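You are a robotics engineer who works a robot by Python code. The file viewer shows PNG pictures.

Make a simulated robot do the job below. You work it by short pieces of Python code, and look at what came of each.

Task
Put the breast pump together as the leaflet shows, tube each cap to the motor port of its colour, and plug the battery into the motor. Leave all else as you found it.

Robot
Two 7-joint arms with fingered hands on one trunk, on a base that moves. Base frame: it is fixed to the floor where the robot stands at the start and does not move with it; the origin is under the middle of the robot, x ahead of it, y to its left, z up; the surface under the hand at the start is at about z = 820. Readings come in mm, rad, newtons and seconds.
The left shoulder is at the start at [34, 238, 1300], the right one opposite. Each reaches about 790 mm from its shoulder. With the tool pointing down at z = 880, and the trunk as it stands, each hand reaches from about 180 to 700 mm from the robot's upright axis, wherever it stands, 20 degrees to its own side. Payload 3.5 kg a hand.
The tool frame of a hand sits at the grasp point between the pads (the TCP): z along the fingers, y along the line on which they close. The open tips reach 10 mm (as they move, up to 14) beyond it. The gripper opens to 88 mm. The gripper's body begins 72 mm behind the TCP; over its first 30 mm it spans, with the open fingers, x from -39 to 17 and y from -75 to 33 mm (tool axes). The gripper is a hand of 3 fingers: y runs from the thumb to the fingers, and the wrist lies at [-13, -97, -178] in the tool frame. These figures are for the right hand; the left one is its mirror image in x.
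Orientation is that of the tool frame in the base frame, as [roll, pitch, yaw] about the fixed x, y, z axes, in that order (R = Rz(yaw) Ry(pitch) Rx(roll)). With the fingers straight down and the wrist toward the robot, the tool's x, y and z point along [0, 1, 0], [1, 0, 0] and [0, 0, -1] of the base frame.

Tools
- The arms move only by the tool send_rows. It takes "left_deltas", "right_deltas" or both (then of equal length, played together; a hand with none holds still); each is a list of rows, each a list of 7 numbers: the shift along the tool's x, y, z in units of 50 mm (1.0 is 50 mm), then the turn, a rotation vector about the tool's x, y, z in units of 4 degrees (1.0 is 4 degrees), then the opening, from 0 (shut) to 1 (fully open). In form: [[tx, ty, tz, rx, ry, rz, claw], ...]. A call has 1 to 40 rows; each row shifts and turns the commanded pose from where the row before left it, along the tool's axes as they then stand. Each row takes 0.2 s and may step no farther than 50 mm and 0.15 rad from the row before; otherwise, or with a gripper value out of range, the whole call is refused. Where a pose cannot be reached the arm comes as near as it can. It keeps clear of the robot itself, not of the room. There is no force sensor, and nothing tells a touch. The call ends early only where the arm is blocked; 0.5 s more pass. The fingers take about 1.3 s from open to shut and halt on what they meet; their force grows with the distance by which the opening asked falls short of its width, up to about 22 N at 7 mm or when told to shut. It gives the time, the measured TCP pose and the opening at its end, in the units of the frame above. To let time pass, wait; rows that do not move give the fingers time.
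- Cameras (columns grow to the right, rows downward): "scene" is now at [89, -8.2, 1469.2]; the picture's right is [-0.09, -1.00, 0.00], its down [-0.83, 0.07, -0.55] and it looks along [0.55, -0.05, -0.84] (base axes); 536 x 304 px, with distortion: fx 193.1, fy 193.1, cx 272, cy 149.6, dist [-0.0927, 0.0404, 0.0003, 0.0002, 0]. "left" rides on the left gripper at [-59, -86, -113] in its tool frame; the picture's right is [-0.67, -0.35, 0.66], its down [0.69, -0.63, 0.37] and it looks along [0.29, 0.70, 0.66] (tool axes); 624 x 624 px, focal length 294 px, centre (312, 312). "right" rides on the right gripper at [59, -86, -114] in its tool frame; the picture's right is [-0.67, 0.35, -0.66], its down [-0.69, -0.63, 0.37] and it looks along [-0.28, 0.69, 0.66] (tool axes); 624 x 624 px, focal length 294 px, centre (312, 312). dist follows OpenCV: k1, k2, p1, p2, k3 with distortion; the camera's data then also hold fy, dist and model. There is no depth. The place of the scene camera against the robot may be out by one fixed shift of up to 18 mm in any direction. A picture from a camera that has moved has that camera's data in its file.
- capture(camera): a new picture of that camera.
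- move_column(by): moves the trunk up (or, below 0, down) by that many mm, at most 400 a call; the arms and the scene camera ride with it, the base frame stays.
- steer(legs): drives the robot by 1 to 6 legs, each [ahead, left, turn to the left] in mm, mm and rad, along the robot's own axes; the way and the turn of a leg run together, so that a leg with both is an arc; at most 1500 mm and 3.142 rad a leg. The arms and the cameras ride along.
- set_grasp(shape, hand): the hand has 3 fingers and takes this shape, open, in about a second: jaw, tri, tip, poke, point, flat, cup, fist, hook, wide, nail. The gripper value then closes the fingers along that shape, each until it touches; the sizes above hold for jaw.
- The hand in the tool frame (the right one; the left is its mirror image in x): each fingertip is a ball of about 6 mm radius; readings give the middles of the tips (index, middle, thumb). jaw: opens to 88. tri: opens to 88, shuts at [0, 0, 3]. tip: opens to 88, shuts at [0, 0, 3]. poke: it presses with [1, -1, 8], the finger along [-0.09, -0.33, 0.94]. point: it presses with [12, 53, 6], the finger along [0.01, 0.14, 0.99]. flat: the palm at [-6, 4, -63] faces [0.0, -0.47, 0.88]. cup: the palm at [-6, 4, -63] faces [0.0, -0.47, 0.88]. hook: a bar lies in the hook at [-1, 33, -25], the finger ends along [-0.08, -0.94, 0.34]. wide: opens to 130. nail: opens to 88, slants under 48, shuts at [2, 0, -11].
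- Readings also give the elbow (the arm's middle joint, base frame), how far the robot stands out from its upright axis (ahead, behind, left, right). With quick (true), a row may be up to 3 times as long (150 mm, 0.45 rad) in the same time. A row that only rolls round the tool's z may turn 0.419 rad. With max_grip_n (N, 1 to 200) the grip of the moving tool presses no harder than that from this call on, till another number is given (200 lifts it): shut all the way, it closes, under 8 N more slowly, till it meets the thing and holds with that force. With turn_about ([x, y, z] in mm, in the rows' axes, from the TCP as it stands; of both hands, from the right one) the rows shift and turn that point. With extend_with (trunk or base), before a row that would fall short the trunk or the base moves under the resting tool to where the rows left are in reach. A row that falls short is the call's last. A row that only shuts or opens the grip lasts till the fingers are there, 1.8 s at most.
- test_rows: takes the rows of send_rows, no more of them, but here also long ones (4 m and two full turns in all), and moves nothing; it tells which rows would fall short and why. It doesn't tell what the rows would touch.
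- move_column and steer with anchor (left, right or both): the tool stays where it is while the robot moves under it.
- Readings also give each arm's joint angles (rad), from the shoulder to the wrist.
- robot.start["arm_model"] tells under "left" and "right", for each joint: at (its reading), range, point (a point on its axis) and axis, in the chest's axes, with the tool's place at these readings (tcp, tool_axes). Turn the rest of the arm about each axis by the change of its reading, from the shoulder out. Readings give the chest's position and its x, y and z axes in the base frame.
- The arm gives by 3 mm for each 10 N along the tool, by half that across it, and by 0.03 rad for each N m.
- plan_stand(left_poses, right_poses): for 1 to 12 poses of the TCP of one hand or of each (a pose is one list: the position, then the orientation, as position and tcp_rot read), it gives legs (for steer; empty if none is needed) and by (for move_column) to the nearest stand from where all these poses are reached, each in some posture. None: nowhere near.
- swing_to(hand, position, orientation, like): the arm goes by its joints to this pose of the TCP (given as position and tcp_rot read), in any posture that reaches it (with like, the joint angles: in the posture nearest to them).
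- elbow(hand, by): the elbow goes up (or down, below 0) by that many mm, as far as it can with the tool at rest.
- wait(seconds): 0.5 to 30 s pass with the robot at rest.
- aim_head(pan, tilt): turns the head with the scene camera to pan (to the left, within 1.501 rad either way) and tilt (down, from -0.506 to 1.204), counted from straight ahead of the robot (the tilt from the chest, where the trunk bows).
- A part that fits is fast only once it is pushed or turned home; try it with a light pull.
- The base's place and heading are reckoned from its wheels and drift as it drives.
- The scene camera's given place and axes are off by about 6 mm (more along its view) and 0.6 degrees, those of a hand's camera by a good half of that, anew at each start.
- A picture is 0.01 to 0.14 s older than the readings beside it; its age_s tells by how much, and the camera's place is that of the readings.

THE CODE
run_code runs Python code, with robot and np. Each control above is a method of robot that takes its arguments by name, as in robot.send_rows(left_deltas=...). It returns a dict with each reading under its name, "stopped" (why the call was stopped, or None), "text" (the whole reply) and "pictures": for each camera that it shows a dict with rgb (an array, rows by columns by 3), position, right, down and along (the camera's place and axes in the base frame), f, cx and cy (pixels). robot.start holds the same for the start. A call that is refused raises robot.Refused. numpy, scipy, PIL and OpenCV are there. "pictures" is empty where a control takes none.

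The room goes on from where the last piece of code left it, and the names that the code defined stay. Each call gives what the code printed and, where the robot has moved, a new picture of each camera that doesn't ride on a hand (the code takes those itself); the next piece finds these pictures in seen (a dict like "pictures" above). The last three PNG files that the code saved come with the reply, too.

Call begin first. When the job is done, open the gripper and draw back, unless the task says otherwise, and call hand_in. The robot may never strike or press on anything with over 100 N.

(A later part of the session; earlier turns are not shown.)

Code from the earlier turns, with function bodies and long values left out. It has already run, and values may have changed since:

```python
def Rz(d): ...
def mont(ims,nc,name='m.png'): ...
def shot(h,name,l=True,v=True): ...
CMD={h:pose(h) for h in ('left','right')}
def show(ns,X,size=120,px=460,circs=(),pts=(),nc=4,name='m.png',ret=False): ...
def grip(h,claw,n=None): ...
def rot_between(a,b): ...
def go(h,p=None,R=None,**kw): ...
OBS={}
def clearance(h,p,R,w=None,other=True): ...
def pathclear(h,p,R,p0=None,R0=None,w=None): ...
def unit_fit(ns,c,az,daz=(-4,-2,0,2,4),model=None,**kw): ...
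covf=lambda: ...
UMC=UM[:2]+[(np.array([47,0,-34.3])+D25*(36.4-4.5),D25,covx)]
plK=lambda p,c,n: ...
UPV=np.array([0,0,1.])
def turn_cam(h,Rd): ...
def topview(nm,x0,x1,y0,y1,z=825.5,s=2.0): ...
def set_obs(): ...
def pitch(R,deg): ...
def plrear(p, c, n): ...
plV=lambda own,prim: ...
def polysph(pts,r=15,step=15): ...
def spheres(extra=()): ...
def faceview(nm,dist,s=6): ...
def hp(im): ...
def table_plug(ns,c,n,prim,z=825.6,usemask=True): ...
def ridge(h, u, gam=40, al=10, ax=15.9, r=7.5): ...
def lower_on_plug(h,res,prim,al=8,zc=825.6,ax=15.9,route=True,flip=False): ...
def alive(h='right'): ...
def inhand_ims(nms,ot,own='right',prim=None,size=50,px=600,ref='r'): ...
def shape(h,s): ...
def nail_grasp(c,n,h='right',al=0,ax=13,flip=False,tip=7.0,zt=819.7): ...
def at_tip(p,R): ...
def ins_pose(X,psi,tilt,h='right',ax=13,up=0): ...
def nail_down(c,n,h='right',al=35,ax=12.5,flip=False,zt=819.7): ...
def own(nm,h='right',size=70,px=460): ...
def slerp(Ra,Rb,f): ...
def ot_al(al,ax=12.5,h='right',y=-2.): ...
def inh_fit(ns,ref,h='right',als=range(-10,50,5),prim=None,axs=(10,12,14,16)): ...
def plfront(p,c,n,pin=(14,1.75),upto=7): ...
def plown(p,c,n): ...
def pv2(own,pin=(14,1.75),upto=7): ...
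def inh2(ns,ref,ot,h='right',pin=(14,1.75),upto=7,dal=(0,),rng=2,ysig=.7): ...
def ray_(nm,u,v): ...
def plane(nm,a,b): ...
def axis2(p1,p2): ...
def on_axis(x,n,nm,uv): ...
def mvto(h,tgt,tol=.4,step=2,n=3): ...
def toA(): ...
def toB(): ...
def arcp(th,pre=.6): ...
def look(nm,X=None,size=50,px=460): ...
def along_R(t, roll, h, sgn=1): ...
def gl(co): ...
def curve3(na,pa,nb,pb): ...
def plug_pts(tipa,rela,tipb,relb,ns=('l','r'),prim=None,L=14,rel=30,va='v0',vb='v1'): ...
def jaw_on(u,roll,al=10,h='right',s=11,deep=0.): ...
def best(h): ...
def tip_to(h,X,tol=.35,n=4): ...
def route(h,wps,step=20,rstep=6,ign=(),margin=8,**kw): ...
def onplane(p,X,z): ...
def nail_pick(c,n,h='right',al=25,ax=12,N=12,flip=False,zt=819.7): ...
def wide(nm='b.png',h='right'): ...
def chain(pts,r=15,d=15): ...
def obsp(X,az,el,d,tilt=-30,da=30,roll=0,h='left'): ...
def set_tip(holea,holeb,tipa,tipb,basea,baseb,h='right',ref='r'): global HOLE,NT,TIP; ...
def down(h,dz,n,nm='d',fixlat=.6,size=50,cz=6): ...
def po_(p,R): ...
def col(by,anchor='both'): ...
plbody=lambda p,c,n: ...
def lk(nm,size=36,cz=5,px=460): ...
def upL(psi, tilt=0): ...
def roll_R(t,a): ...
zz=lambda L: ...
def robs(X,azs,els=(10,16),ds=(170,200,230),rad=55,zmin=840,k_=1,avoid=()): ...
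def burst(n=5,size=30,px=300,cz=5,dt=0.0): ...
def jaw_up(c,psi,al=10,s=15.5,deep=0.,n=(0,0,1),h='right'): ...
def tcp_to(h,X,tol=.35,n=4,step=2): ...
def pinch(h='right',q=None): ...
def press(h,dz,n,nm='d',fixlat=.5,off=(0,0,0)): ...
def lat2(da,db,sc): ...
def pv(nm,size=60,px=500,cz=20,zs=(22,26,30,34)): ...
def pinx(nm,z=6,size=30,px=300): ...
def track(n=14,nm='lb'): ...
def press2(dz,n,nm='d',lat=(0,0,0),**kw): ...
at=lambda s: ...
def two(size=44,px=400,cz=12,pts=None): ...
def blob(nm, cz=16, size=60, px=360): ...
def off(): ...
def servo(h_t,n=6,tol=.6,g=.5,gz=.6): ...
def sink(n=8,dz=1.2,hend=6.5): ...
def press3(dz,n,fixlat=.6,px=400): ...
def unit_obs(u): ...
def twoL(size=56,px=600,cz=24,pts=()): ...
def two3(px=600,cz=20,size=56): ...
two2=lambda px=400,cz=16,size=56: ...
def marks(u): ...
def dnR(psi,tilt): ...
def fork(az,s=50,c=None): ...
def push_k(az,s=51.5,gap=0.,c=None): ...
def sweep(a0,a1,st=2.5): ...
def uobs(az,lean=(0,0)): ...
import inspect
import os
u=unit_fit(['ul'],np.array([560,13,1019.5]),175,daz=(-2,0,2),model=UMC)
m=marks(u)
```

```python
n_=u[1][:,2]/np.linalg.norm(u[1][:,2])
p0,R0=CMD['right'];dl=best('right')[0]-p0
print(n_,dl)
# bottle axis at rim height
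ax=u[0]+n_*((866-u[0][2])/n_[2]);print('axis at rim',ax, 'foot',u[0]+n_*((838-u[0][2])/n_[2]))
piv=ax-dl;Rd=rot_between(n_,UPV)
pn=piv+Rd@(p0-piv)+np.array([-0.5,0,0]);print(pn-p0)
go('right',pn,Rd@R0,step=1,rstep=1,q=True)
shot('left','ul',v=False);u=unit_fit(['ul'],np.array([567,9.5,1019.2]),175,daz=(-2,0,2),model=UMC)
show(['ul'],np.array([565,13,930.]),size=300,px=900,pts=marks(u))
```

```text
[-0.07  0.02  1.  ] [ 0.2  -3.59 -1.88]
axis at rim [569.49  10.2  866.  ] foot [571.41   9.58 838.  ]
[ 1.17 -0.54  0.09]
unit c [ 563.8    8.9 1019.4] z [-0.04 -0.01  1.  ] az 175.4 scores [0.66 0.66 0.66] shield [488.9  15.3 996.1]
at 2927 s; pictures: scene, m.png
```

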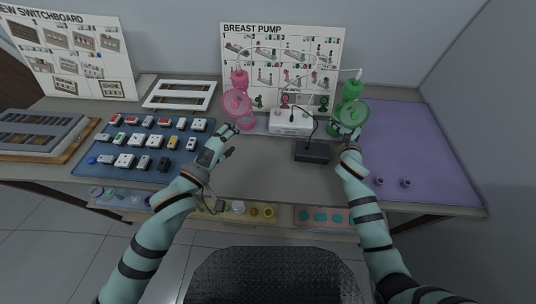

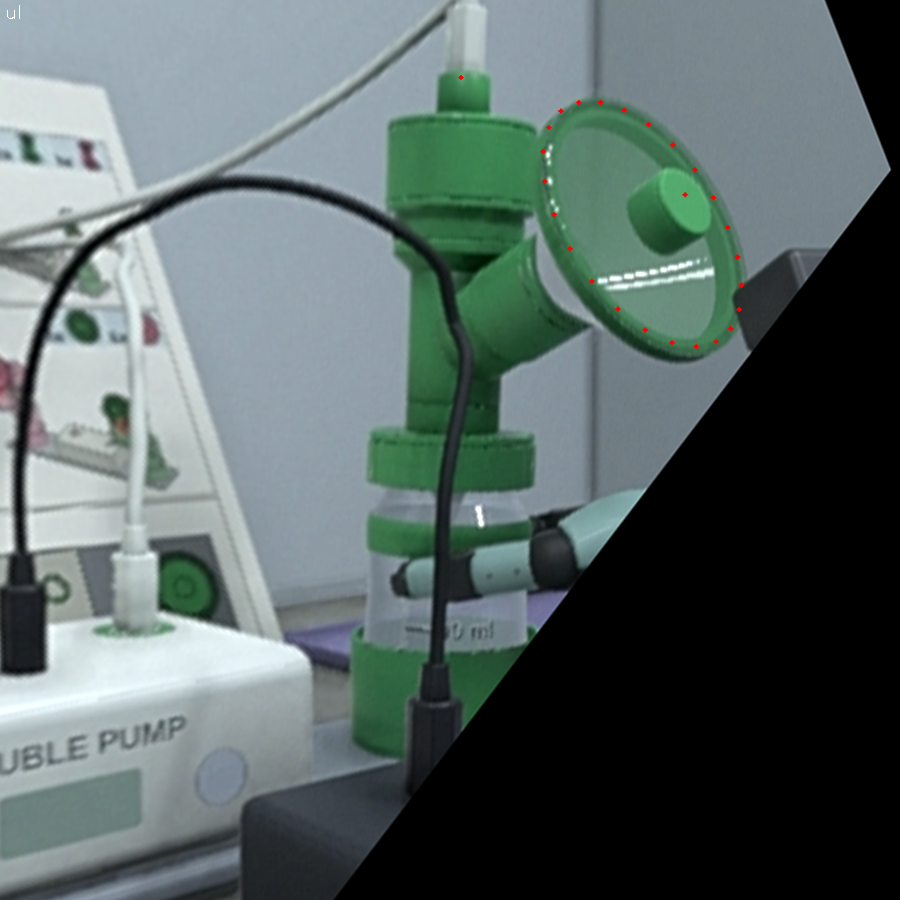

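```python
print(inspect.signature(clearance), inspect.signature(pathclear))
p,R=best('right')[:2]
cam=p+R@np.array([59,-86,-114.]);print(p,cam)
for q in u[2]: print(q[0],q[1])
sh=u[2][2][0];ns=u[2][2][1]
d=cam-sh;print('axial',d@ns,'radial',np.linalg.norm(d-(d@ns)*ns))
OBS['g']=unit_obs(u);OBS['g_sh']=OBS['g'][14:]
try: print(clearance('right',p,R,ign=('g',)))
except Exception as e: print(e)
shot('right','ur')
show(['ur'],np.array([540,10,930.]),size=300,px=700,pts=marks(u))
```

```text
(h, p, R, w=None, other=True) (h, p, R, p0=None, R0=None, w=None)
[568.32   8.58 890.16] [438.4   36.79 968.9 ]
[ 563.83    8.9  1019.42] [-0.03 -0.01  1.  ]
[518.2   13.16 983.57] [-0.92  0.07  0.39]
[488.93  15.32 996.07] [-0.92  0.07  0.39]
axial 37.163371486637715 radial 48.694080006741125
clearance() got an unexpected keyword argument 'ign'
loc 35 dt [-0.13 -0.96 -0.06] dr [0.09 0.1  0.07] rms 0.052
at 2927 s; pictures: m.png
```

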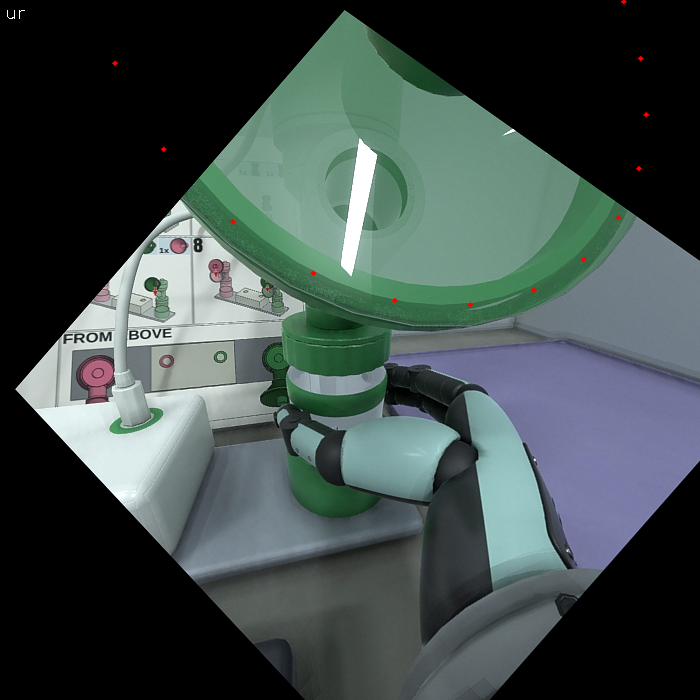

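```python
n_=u[1][:,2]/np.linalg.norm(u[1][:,2]);n_[1]=0;n_/=np.linalg.norm(n_)
p0,R0=CMD['right'];dl=best('right')[0]-p0
ax=u[0]+n_*((866-u[0][2])/n_[2]);print('axis at rim',ax, 'foot',u[0]+n_*((838-u[0][2])/n_[2]))
piv=ax-dl;Rd=rot_between(n_,UPV);Rd=Rd@slerp(np.eye(3),Rd,0.4) if False else Rd
pn=piv+Rd@(p0-piv)+np.array([0,0,-0.5]);print(pn-p0)
go('right',pn,Rd@R0,step=1,rstep=1,q=True)
shot('left','ul',v=False);u=unit_fit(['ul'],np.array([567,9.5,1019.2]),175,daz=(-2,0,2),model=UMC)
print(u[1][:,2]*100)
show(['ul'],np.array([565,13,930.]),size=300,px=900,pts=marks(u))
```

```text
axis at rim [569.16   8.9  866.  ] foot [570.13   8.9  838.  ]
[ 0.84  0.   -0.49]
unit c [ 568.1    8.4 1018.8] z [-0.01 -0.02  1.  ] az 175.3 scores [0.63 0.64 0.63] shield [492.5  14.9 997.7]
[-0.6  -1.79 99.98]
at 2928 s; pictures: scene, m.png
```

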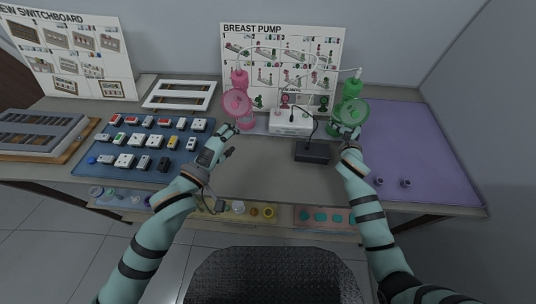

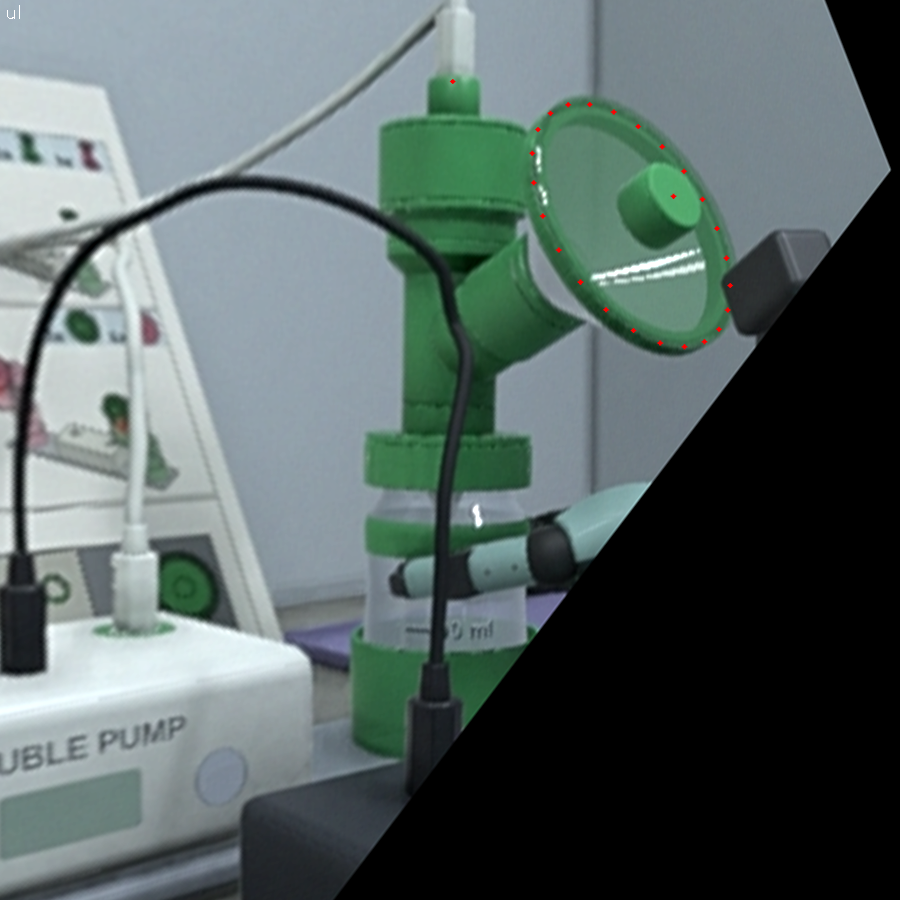

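```python
grip('right',0.9)
robot.wait(seconds=1.0)
shot('left','ul',v=False);u=unit_fit(['ul'],np.array([566,9.5,1019.2]),175,daz=(-2,0,2),model=UMC)
print(u[1][:,2]*100)
show(['ul'],np.array([565,13,930.]),size=300,px=900,pts=marks(u))
```

```text
grip right 79.2 [[4.5, 45.0, 3.7], [-9.0, 45.7, 2.6], [-0.2, -47.0, 1.8]] None
unit c [ 566.6   10.1 1018.8] z [-0.01 -0.01  1.  ] az 175.0 scores [0.65 0.65 0.66] shield [491.3  16.8 996.9]
[-1.54 -0.63 99.99]
at 2931 s; pictures: scene, m.png
```

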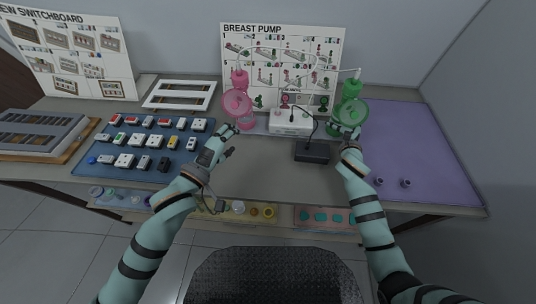

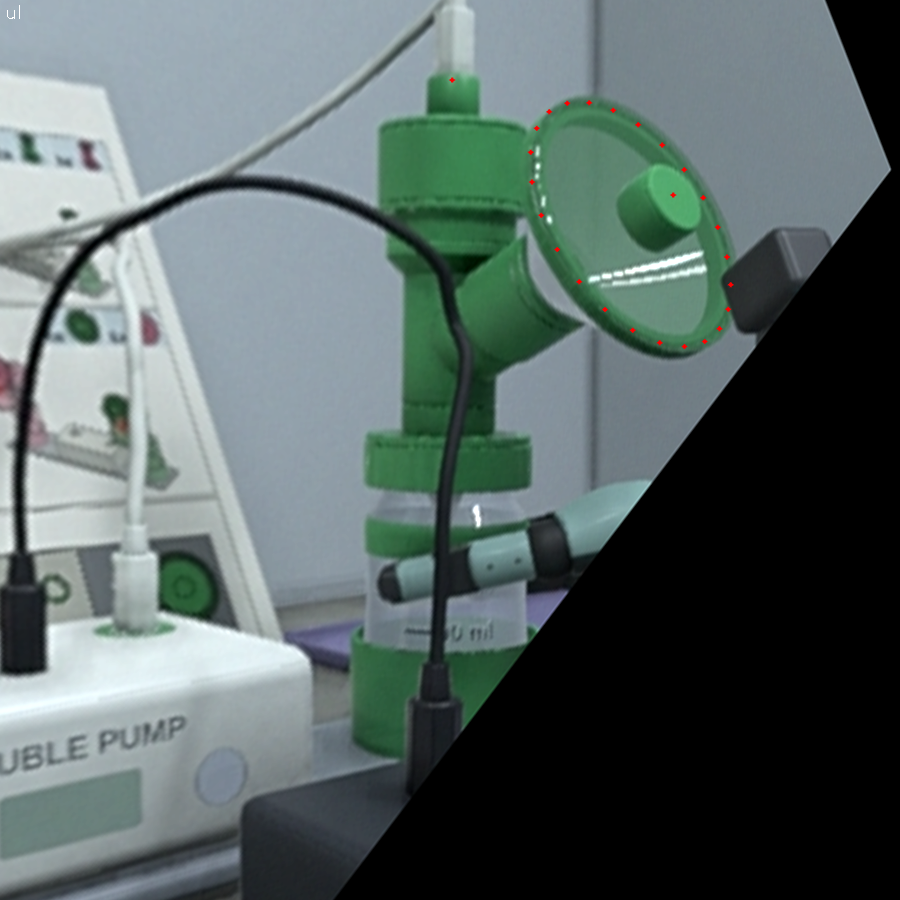

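```python
OBS['g']=unit_obs(u);OBS['g_sh']=OBS['g'][14:]
p0,R0=CMD['right'];print(R0[:,2])
r=route('right',[(p0-R0[:,2]*50+[0,-3,2],R0),(p0-R0[:,2]*95+[0,-25,12],R0)],step=8,ign=('g',),margin=5)
print(best('right')[0])
shot('left','ul',v=False);u=unit_fit(['ul'],np.array([566,9.5,1019.2]),175,daz=(-2,0,2),model=UMC)
print(u[1][:,2]*100)
show(['ul'],np.array([565,13,930.]),size=300,px=900,pts=marks(u))
```

```text
[ 0.88  0.44 -0.17]
2 rows: every row is in reach
right [485.1 -58.4 918.5] [-0.119, 0.286, -0.099, 2.019, -0.353, -0.621, 2.45] [2.3, -94.8, 912.8] 79.2
[486.35 -58.7  919.22]
unit c [ 566.8    9.9 1018.9] z [-0.02 -0.    1.  ] az 175.1 scores [0.66 0.66 0.66] shield [491.5  16.5 996.9]
[-1.64 -0.44 99.99]
at 2935 s; pictures: scene, m.png
```

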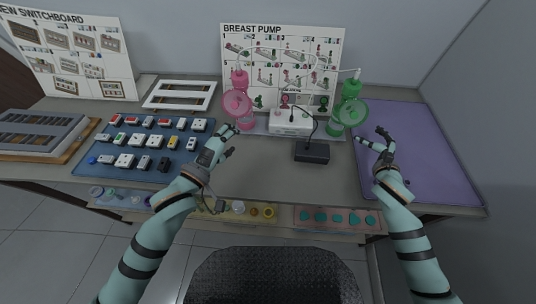

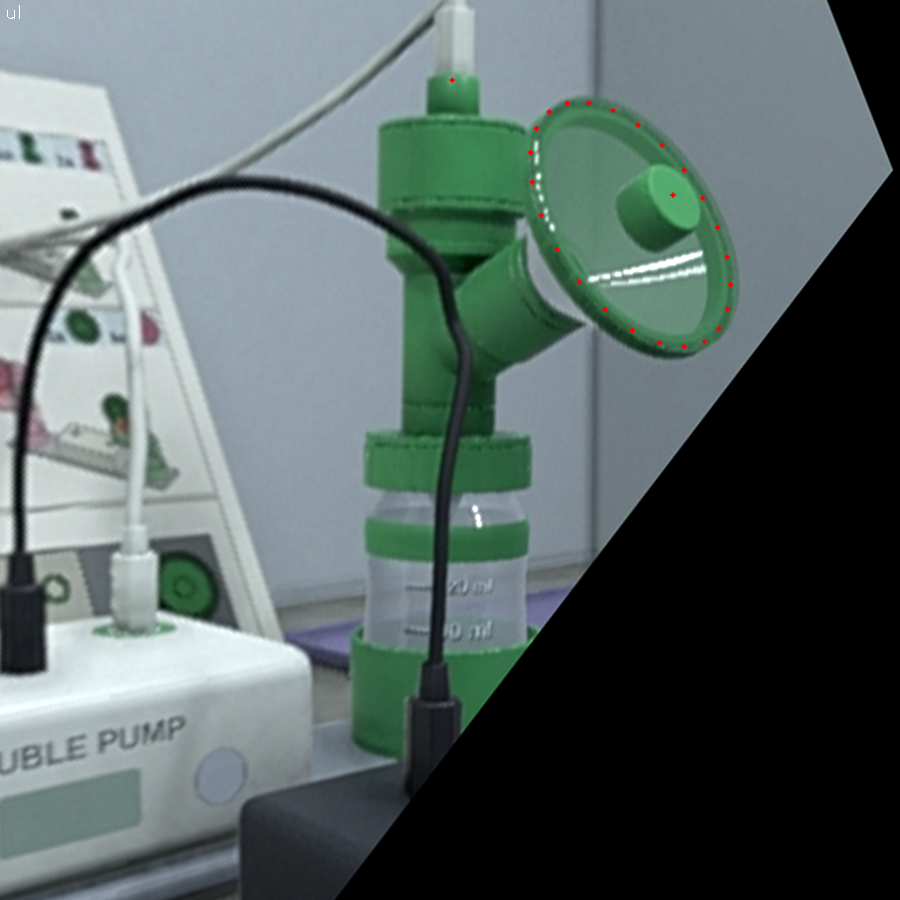

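```python
p0,R0=CMD['right']
route('right',[(p0+np.array([-60,-30,45.]),R0)],step=15,margin=5)
pl,Rl=CMD['left'];print(pl,Rl[:,2])
route('left',[(pl+np.array([-45,10,15.]),Rl)],step=15,margin=5)
grip('left',1.0);grip('right',1.0)
shot('left','fl');shot('right','fr')
from PIL import Image
a=robot.capture(camera='left')['pictures']['left']['rgb'];b=robot.capture(camera='right')['pictures']['right']['rgb']
Image.fromarray(np.hstack([a,b])).save('raw.png')
show(['fl','fr'],np.array([550,140,950.]),size=480,px=900,nc=2)
```

```text
1 rows: every row is in reach
right [426.5 -88.5 964.1] [-0.298, 0.429, -0.037, 2.29, -0.176, -0.721, 2.464] [-54.5, -135.7, 938.2] 79.2
[420. 330. 965.] [ 0.74 -0.35 -0.57]
1 rows: every row is in reach
left [374.9 341.2 979.1] [-0.267, 0.38, -0.393, 2.423, 0.106, -0.394, 0.305] [-50.5, 568.4, 926.3] 35.5
grip left 82.2 [[-5.3, 46.8, 2.6], [10.0, 50.2, 3.1], [-0.2, -50.2, 1.2]] None
grip right 88.0 [[4.9, 49.9, 1.7], [-10.0, 50.7, 3.1], [-0.2, -50.6, 0.5]] None
loc 68 dt [-1.2  -0.36  0.26] dr [ 0.14 -0.07 -0.02] rms 0.054
loc 16 dt [-0.97  0.11  0.32] dr [0.11 0.04 0.08] rms 0.047
at 2945 s; pictures: scene, raw.png, m.png
```

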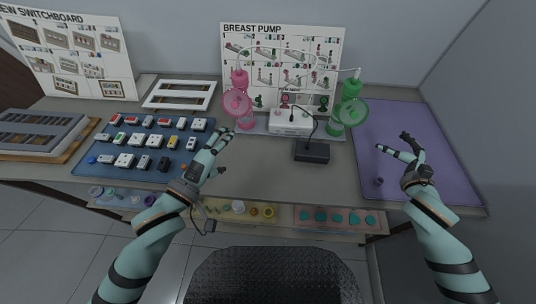

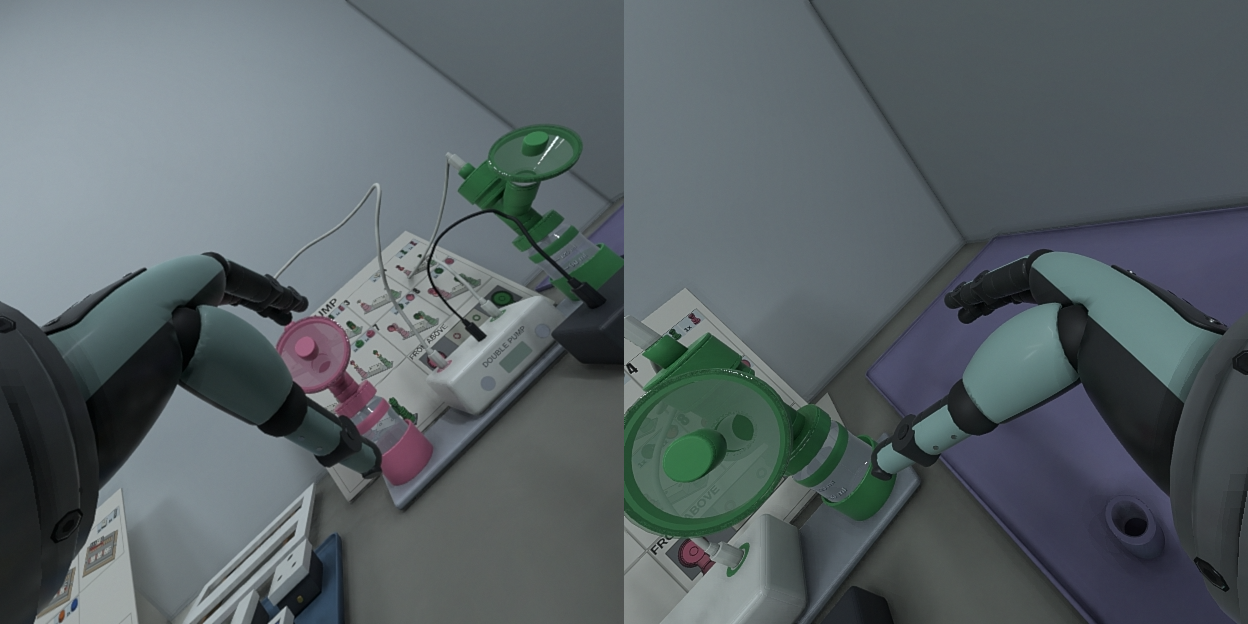

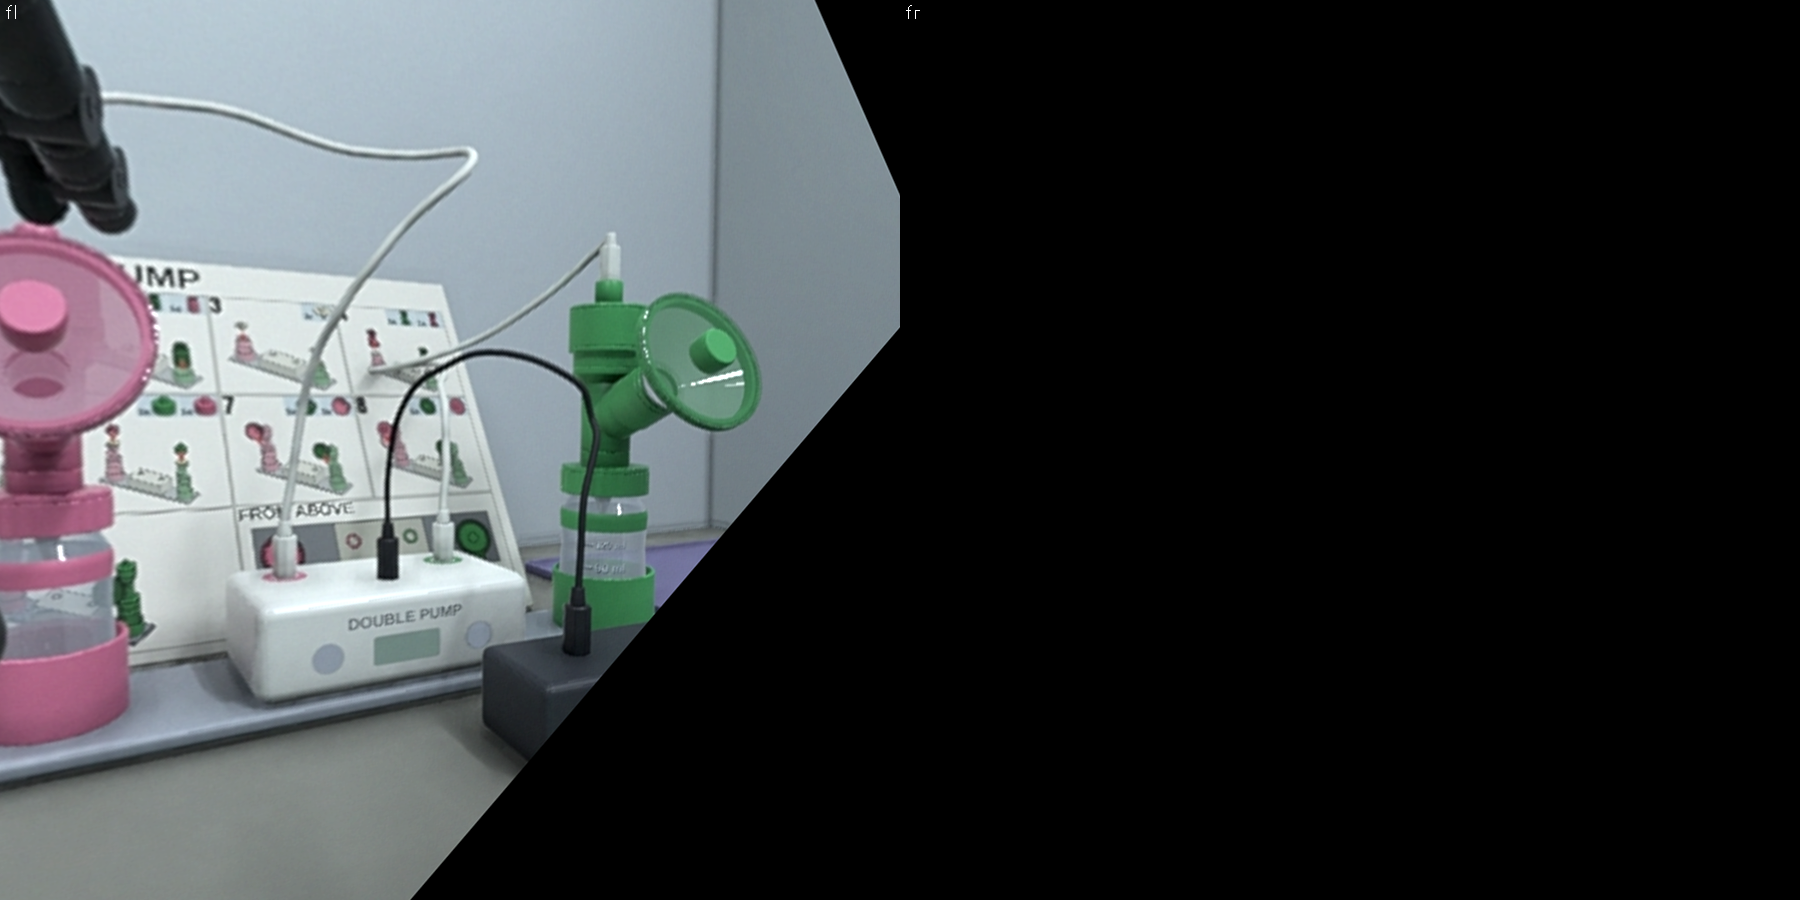

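```python
pl,Rl=CMD['left']
route('left',[(pl+np.array([-15,45,25.]),Rz(np.radians(12))@Rl if abs(Rz(90)[0,0])>1e-6 else Rz(12)@Rl)],step=15,margin=5)
shot('left','fl')
a=robot.capture(camera='left')['pictures']['left']['rgb']
Image.fromarray(a).resize((1100,1100),Image.LANCZOS).save('raw.png')
u=unit_fit(['fl'],np.array([566.5,10,1019.2]),175,daz=(-2,0,2),model=UMC)
```

```text
1 rows: left hand would fall short: row 1 (row 1: joint 4 at its end (1 is at the shoulder); short by 19.0 mm and 0.07 rad; the last pose is in reach with the trunk moved by 50.0 mm; with extend_with the robot looks for a place from which the rows are in reach)
Traceback (most recent call last):
  File "code518", line 2, in <module>
    route('left',[(pl+np.array([-15,45,25.]),Rz(np.radians(12))@Rl if abs(Rz(90)[0,0])>1e-6 else Rz(12)@Rl)],step=15,margin=5)
    ~~~~~^^^^^^^^^^^^^^^^^^^^^^^^^^^^^^^^^^^^^^^^^^^^^^^^^^^^^^^^^^^^^^^^^^^^^^^^^^^^^^^^^^^^^^^^^^^^^^^^^^^^^^^^^^^^^^^^^^^^^
  File "code277", line 7, in route
    if not ok(h,wps): raise RuntimeError('reach')
                      ^^^^^^^^^^^^^^^^^^^^^^^^^^^
RuntimeError: reach
at 2945 s; pictures: scene
```

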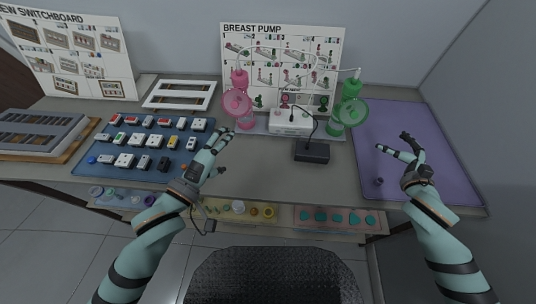

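```python
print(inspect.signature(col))
col(90)
shot('left','fl');shot('right','fr')
a=robot.capture(camera='left')['pictures']['left']['rgb']
Image.fromarray(a).resize((1100,1100),Image.LANCZOS).save('raw.png')
u=unit_fit(['fl'],np.array([566.5,10,1019.2]),175,daz=(-2,0,2),model=UMC)
show(['fl'],np.array([560,170,970.]),size=440,px=1000)
```

```text
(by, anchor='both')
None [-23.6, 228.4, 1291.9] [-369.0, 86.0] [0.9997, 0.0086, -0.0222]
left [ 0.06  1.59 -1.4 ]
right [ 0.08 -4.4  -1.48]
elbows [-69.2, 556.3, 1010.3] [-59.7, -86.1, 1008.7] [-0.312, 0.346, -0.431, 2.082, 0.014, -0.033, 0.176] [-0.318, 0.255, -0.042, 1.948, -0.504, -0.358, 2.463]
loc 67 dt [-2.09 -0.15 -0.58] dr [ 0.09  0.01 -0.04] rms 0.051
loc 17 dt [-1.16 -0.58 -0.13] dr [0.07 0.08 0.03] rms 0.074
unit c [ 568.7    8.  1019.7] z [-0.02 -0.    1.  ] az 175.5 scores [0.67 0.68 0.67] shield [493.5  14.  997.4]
at 2947 s; pictures: scene, raw.png, m.png
```

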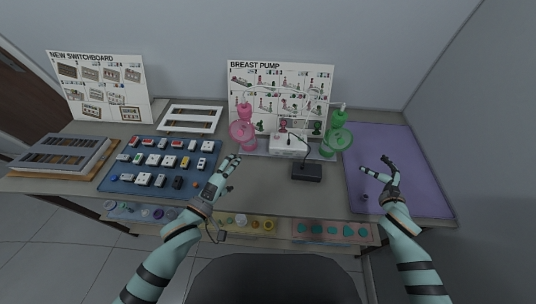

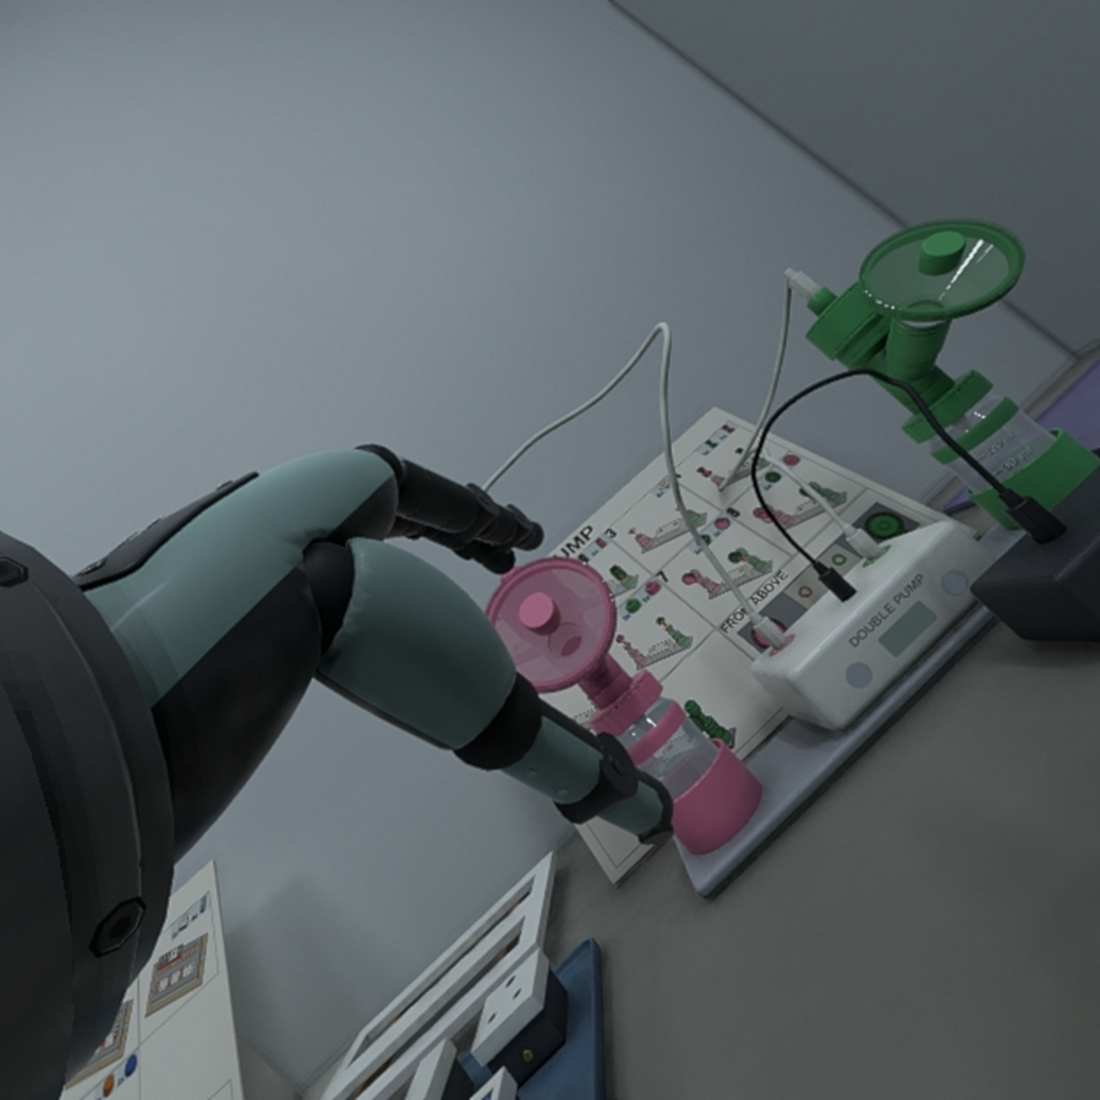

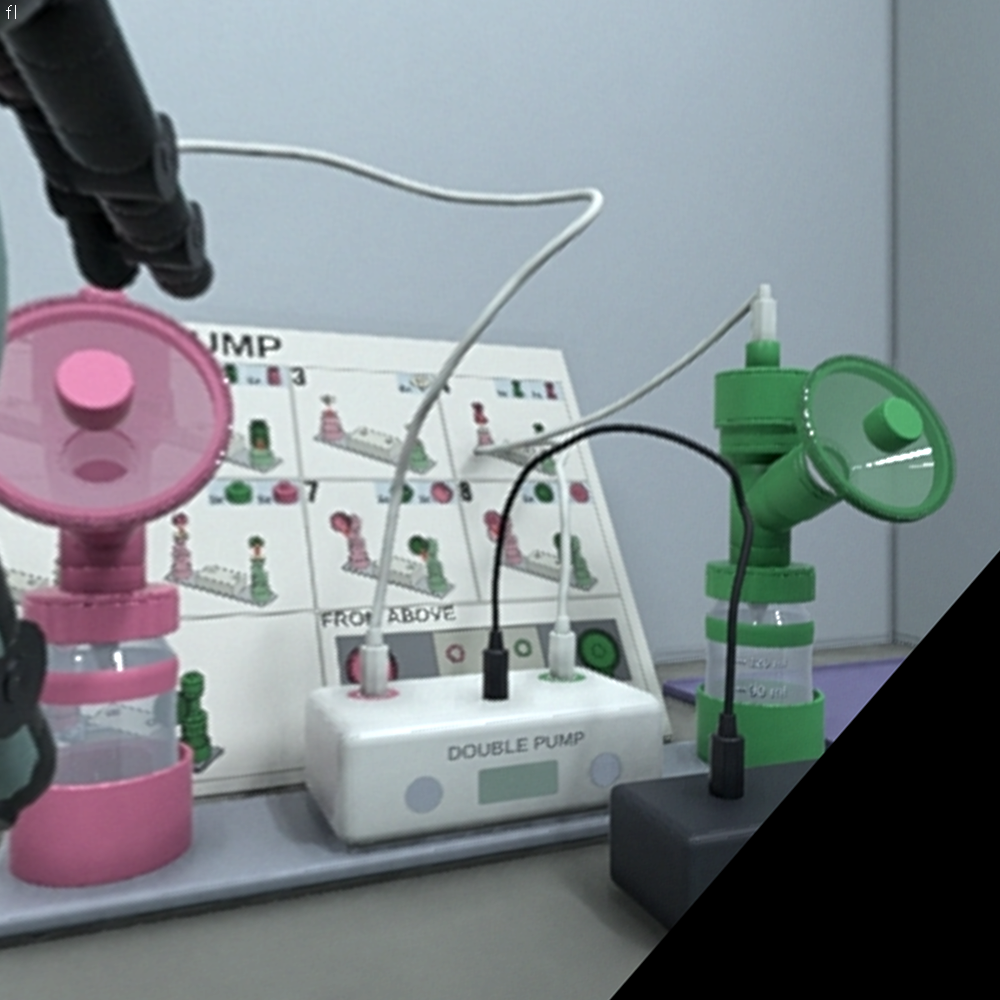

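```python
def RZd(a):
    a=np.radians(a);return np.array([[np.cos(a),-np.sin(a),0],[np.sin(a),np.cos(a),0],[0,0,1]])
pl,Rl=CMD['left']
route('left',[(pl+np.array([0,45,55.]),RZd(20)@Rl)],step=15,margin=5)
pr,Rr=CMD['right']
route('right',[(pr+np.array([-10,0,50.]),Rr)],step=15,margin=5)
shot('left','fl')
show(['fl'],np.array([560,190,980.]),size=440,px=1000,name='w.png')
show(['fl'],np.array([588,275,1030.]),size=110,px=700)
```

```text
1 rows: every row is in reach
left [ 375.2  386.2 1035.1] [-0.478, -0.014, -0.311, 2.297, -0.105, -0.265, 0.115] [-108.5, 452.2, 1011.7] 82.2
1 rows: every row is in reach
right [ 415.4  -87.9 1015.1] [-0.344, 0.36, -0.07, 2.133, -0.332, -0.555, 2.47] [-68.5, -116.3, 1021.5] 88.0
loc 91 dt [-1.52  0.39 -0.28] dr [ 0.11  0.02 -0.  ] rms 0.04
at 2950 s; pictures: scene, w.png, m.png
```

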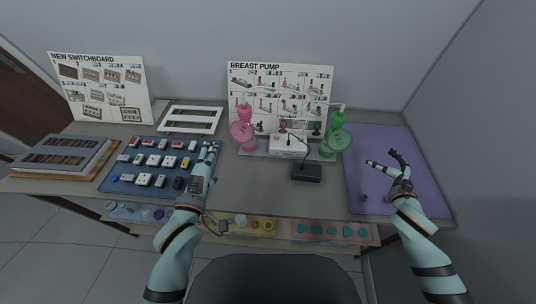

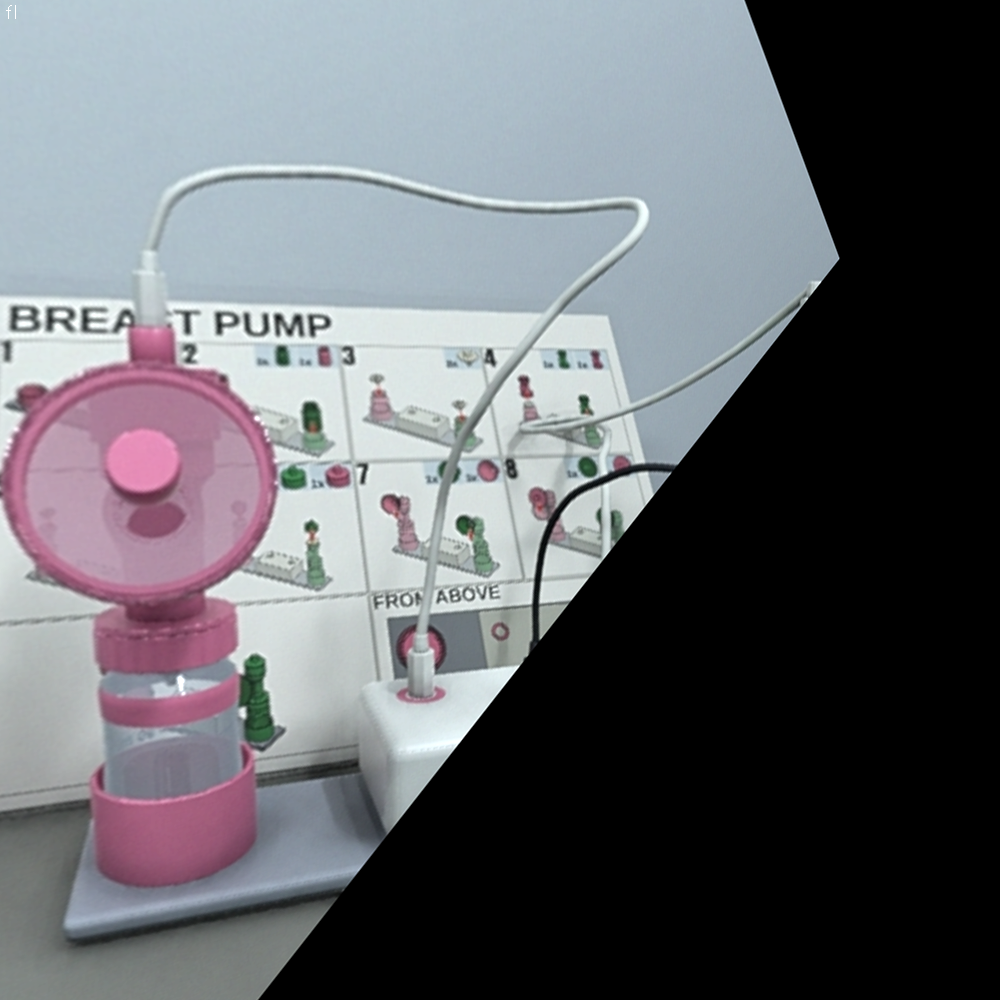

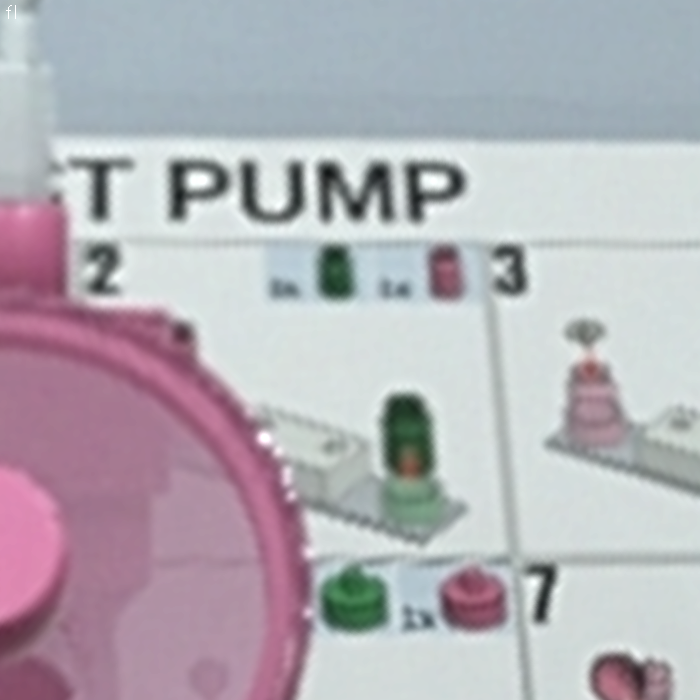

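Request:
hand_in()

```text
Handed in.
```

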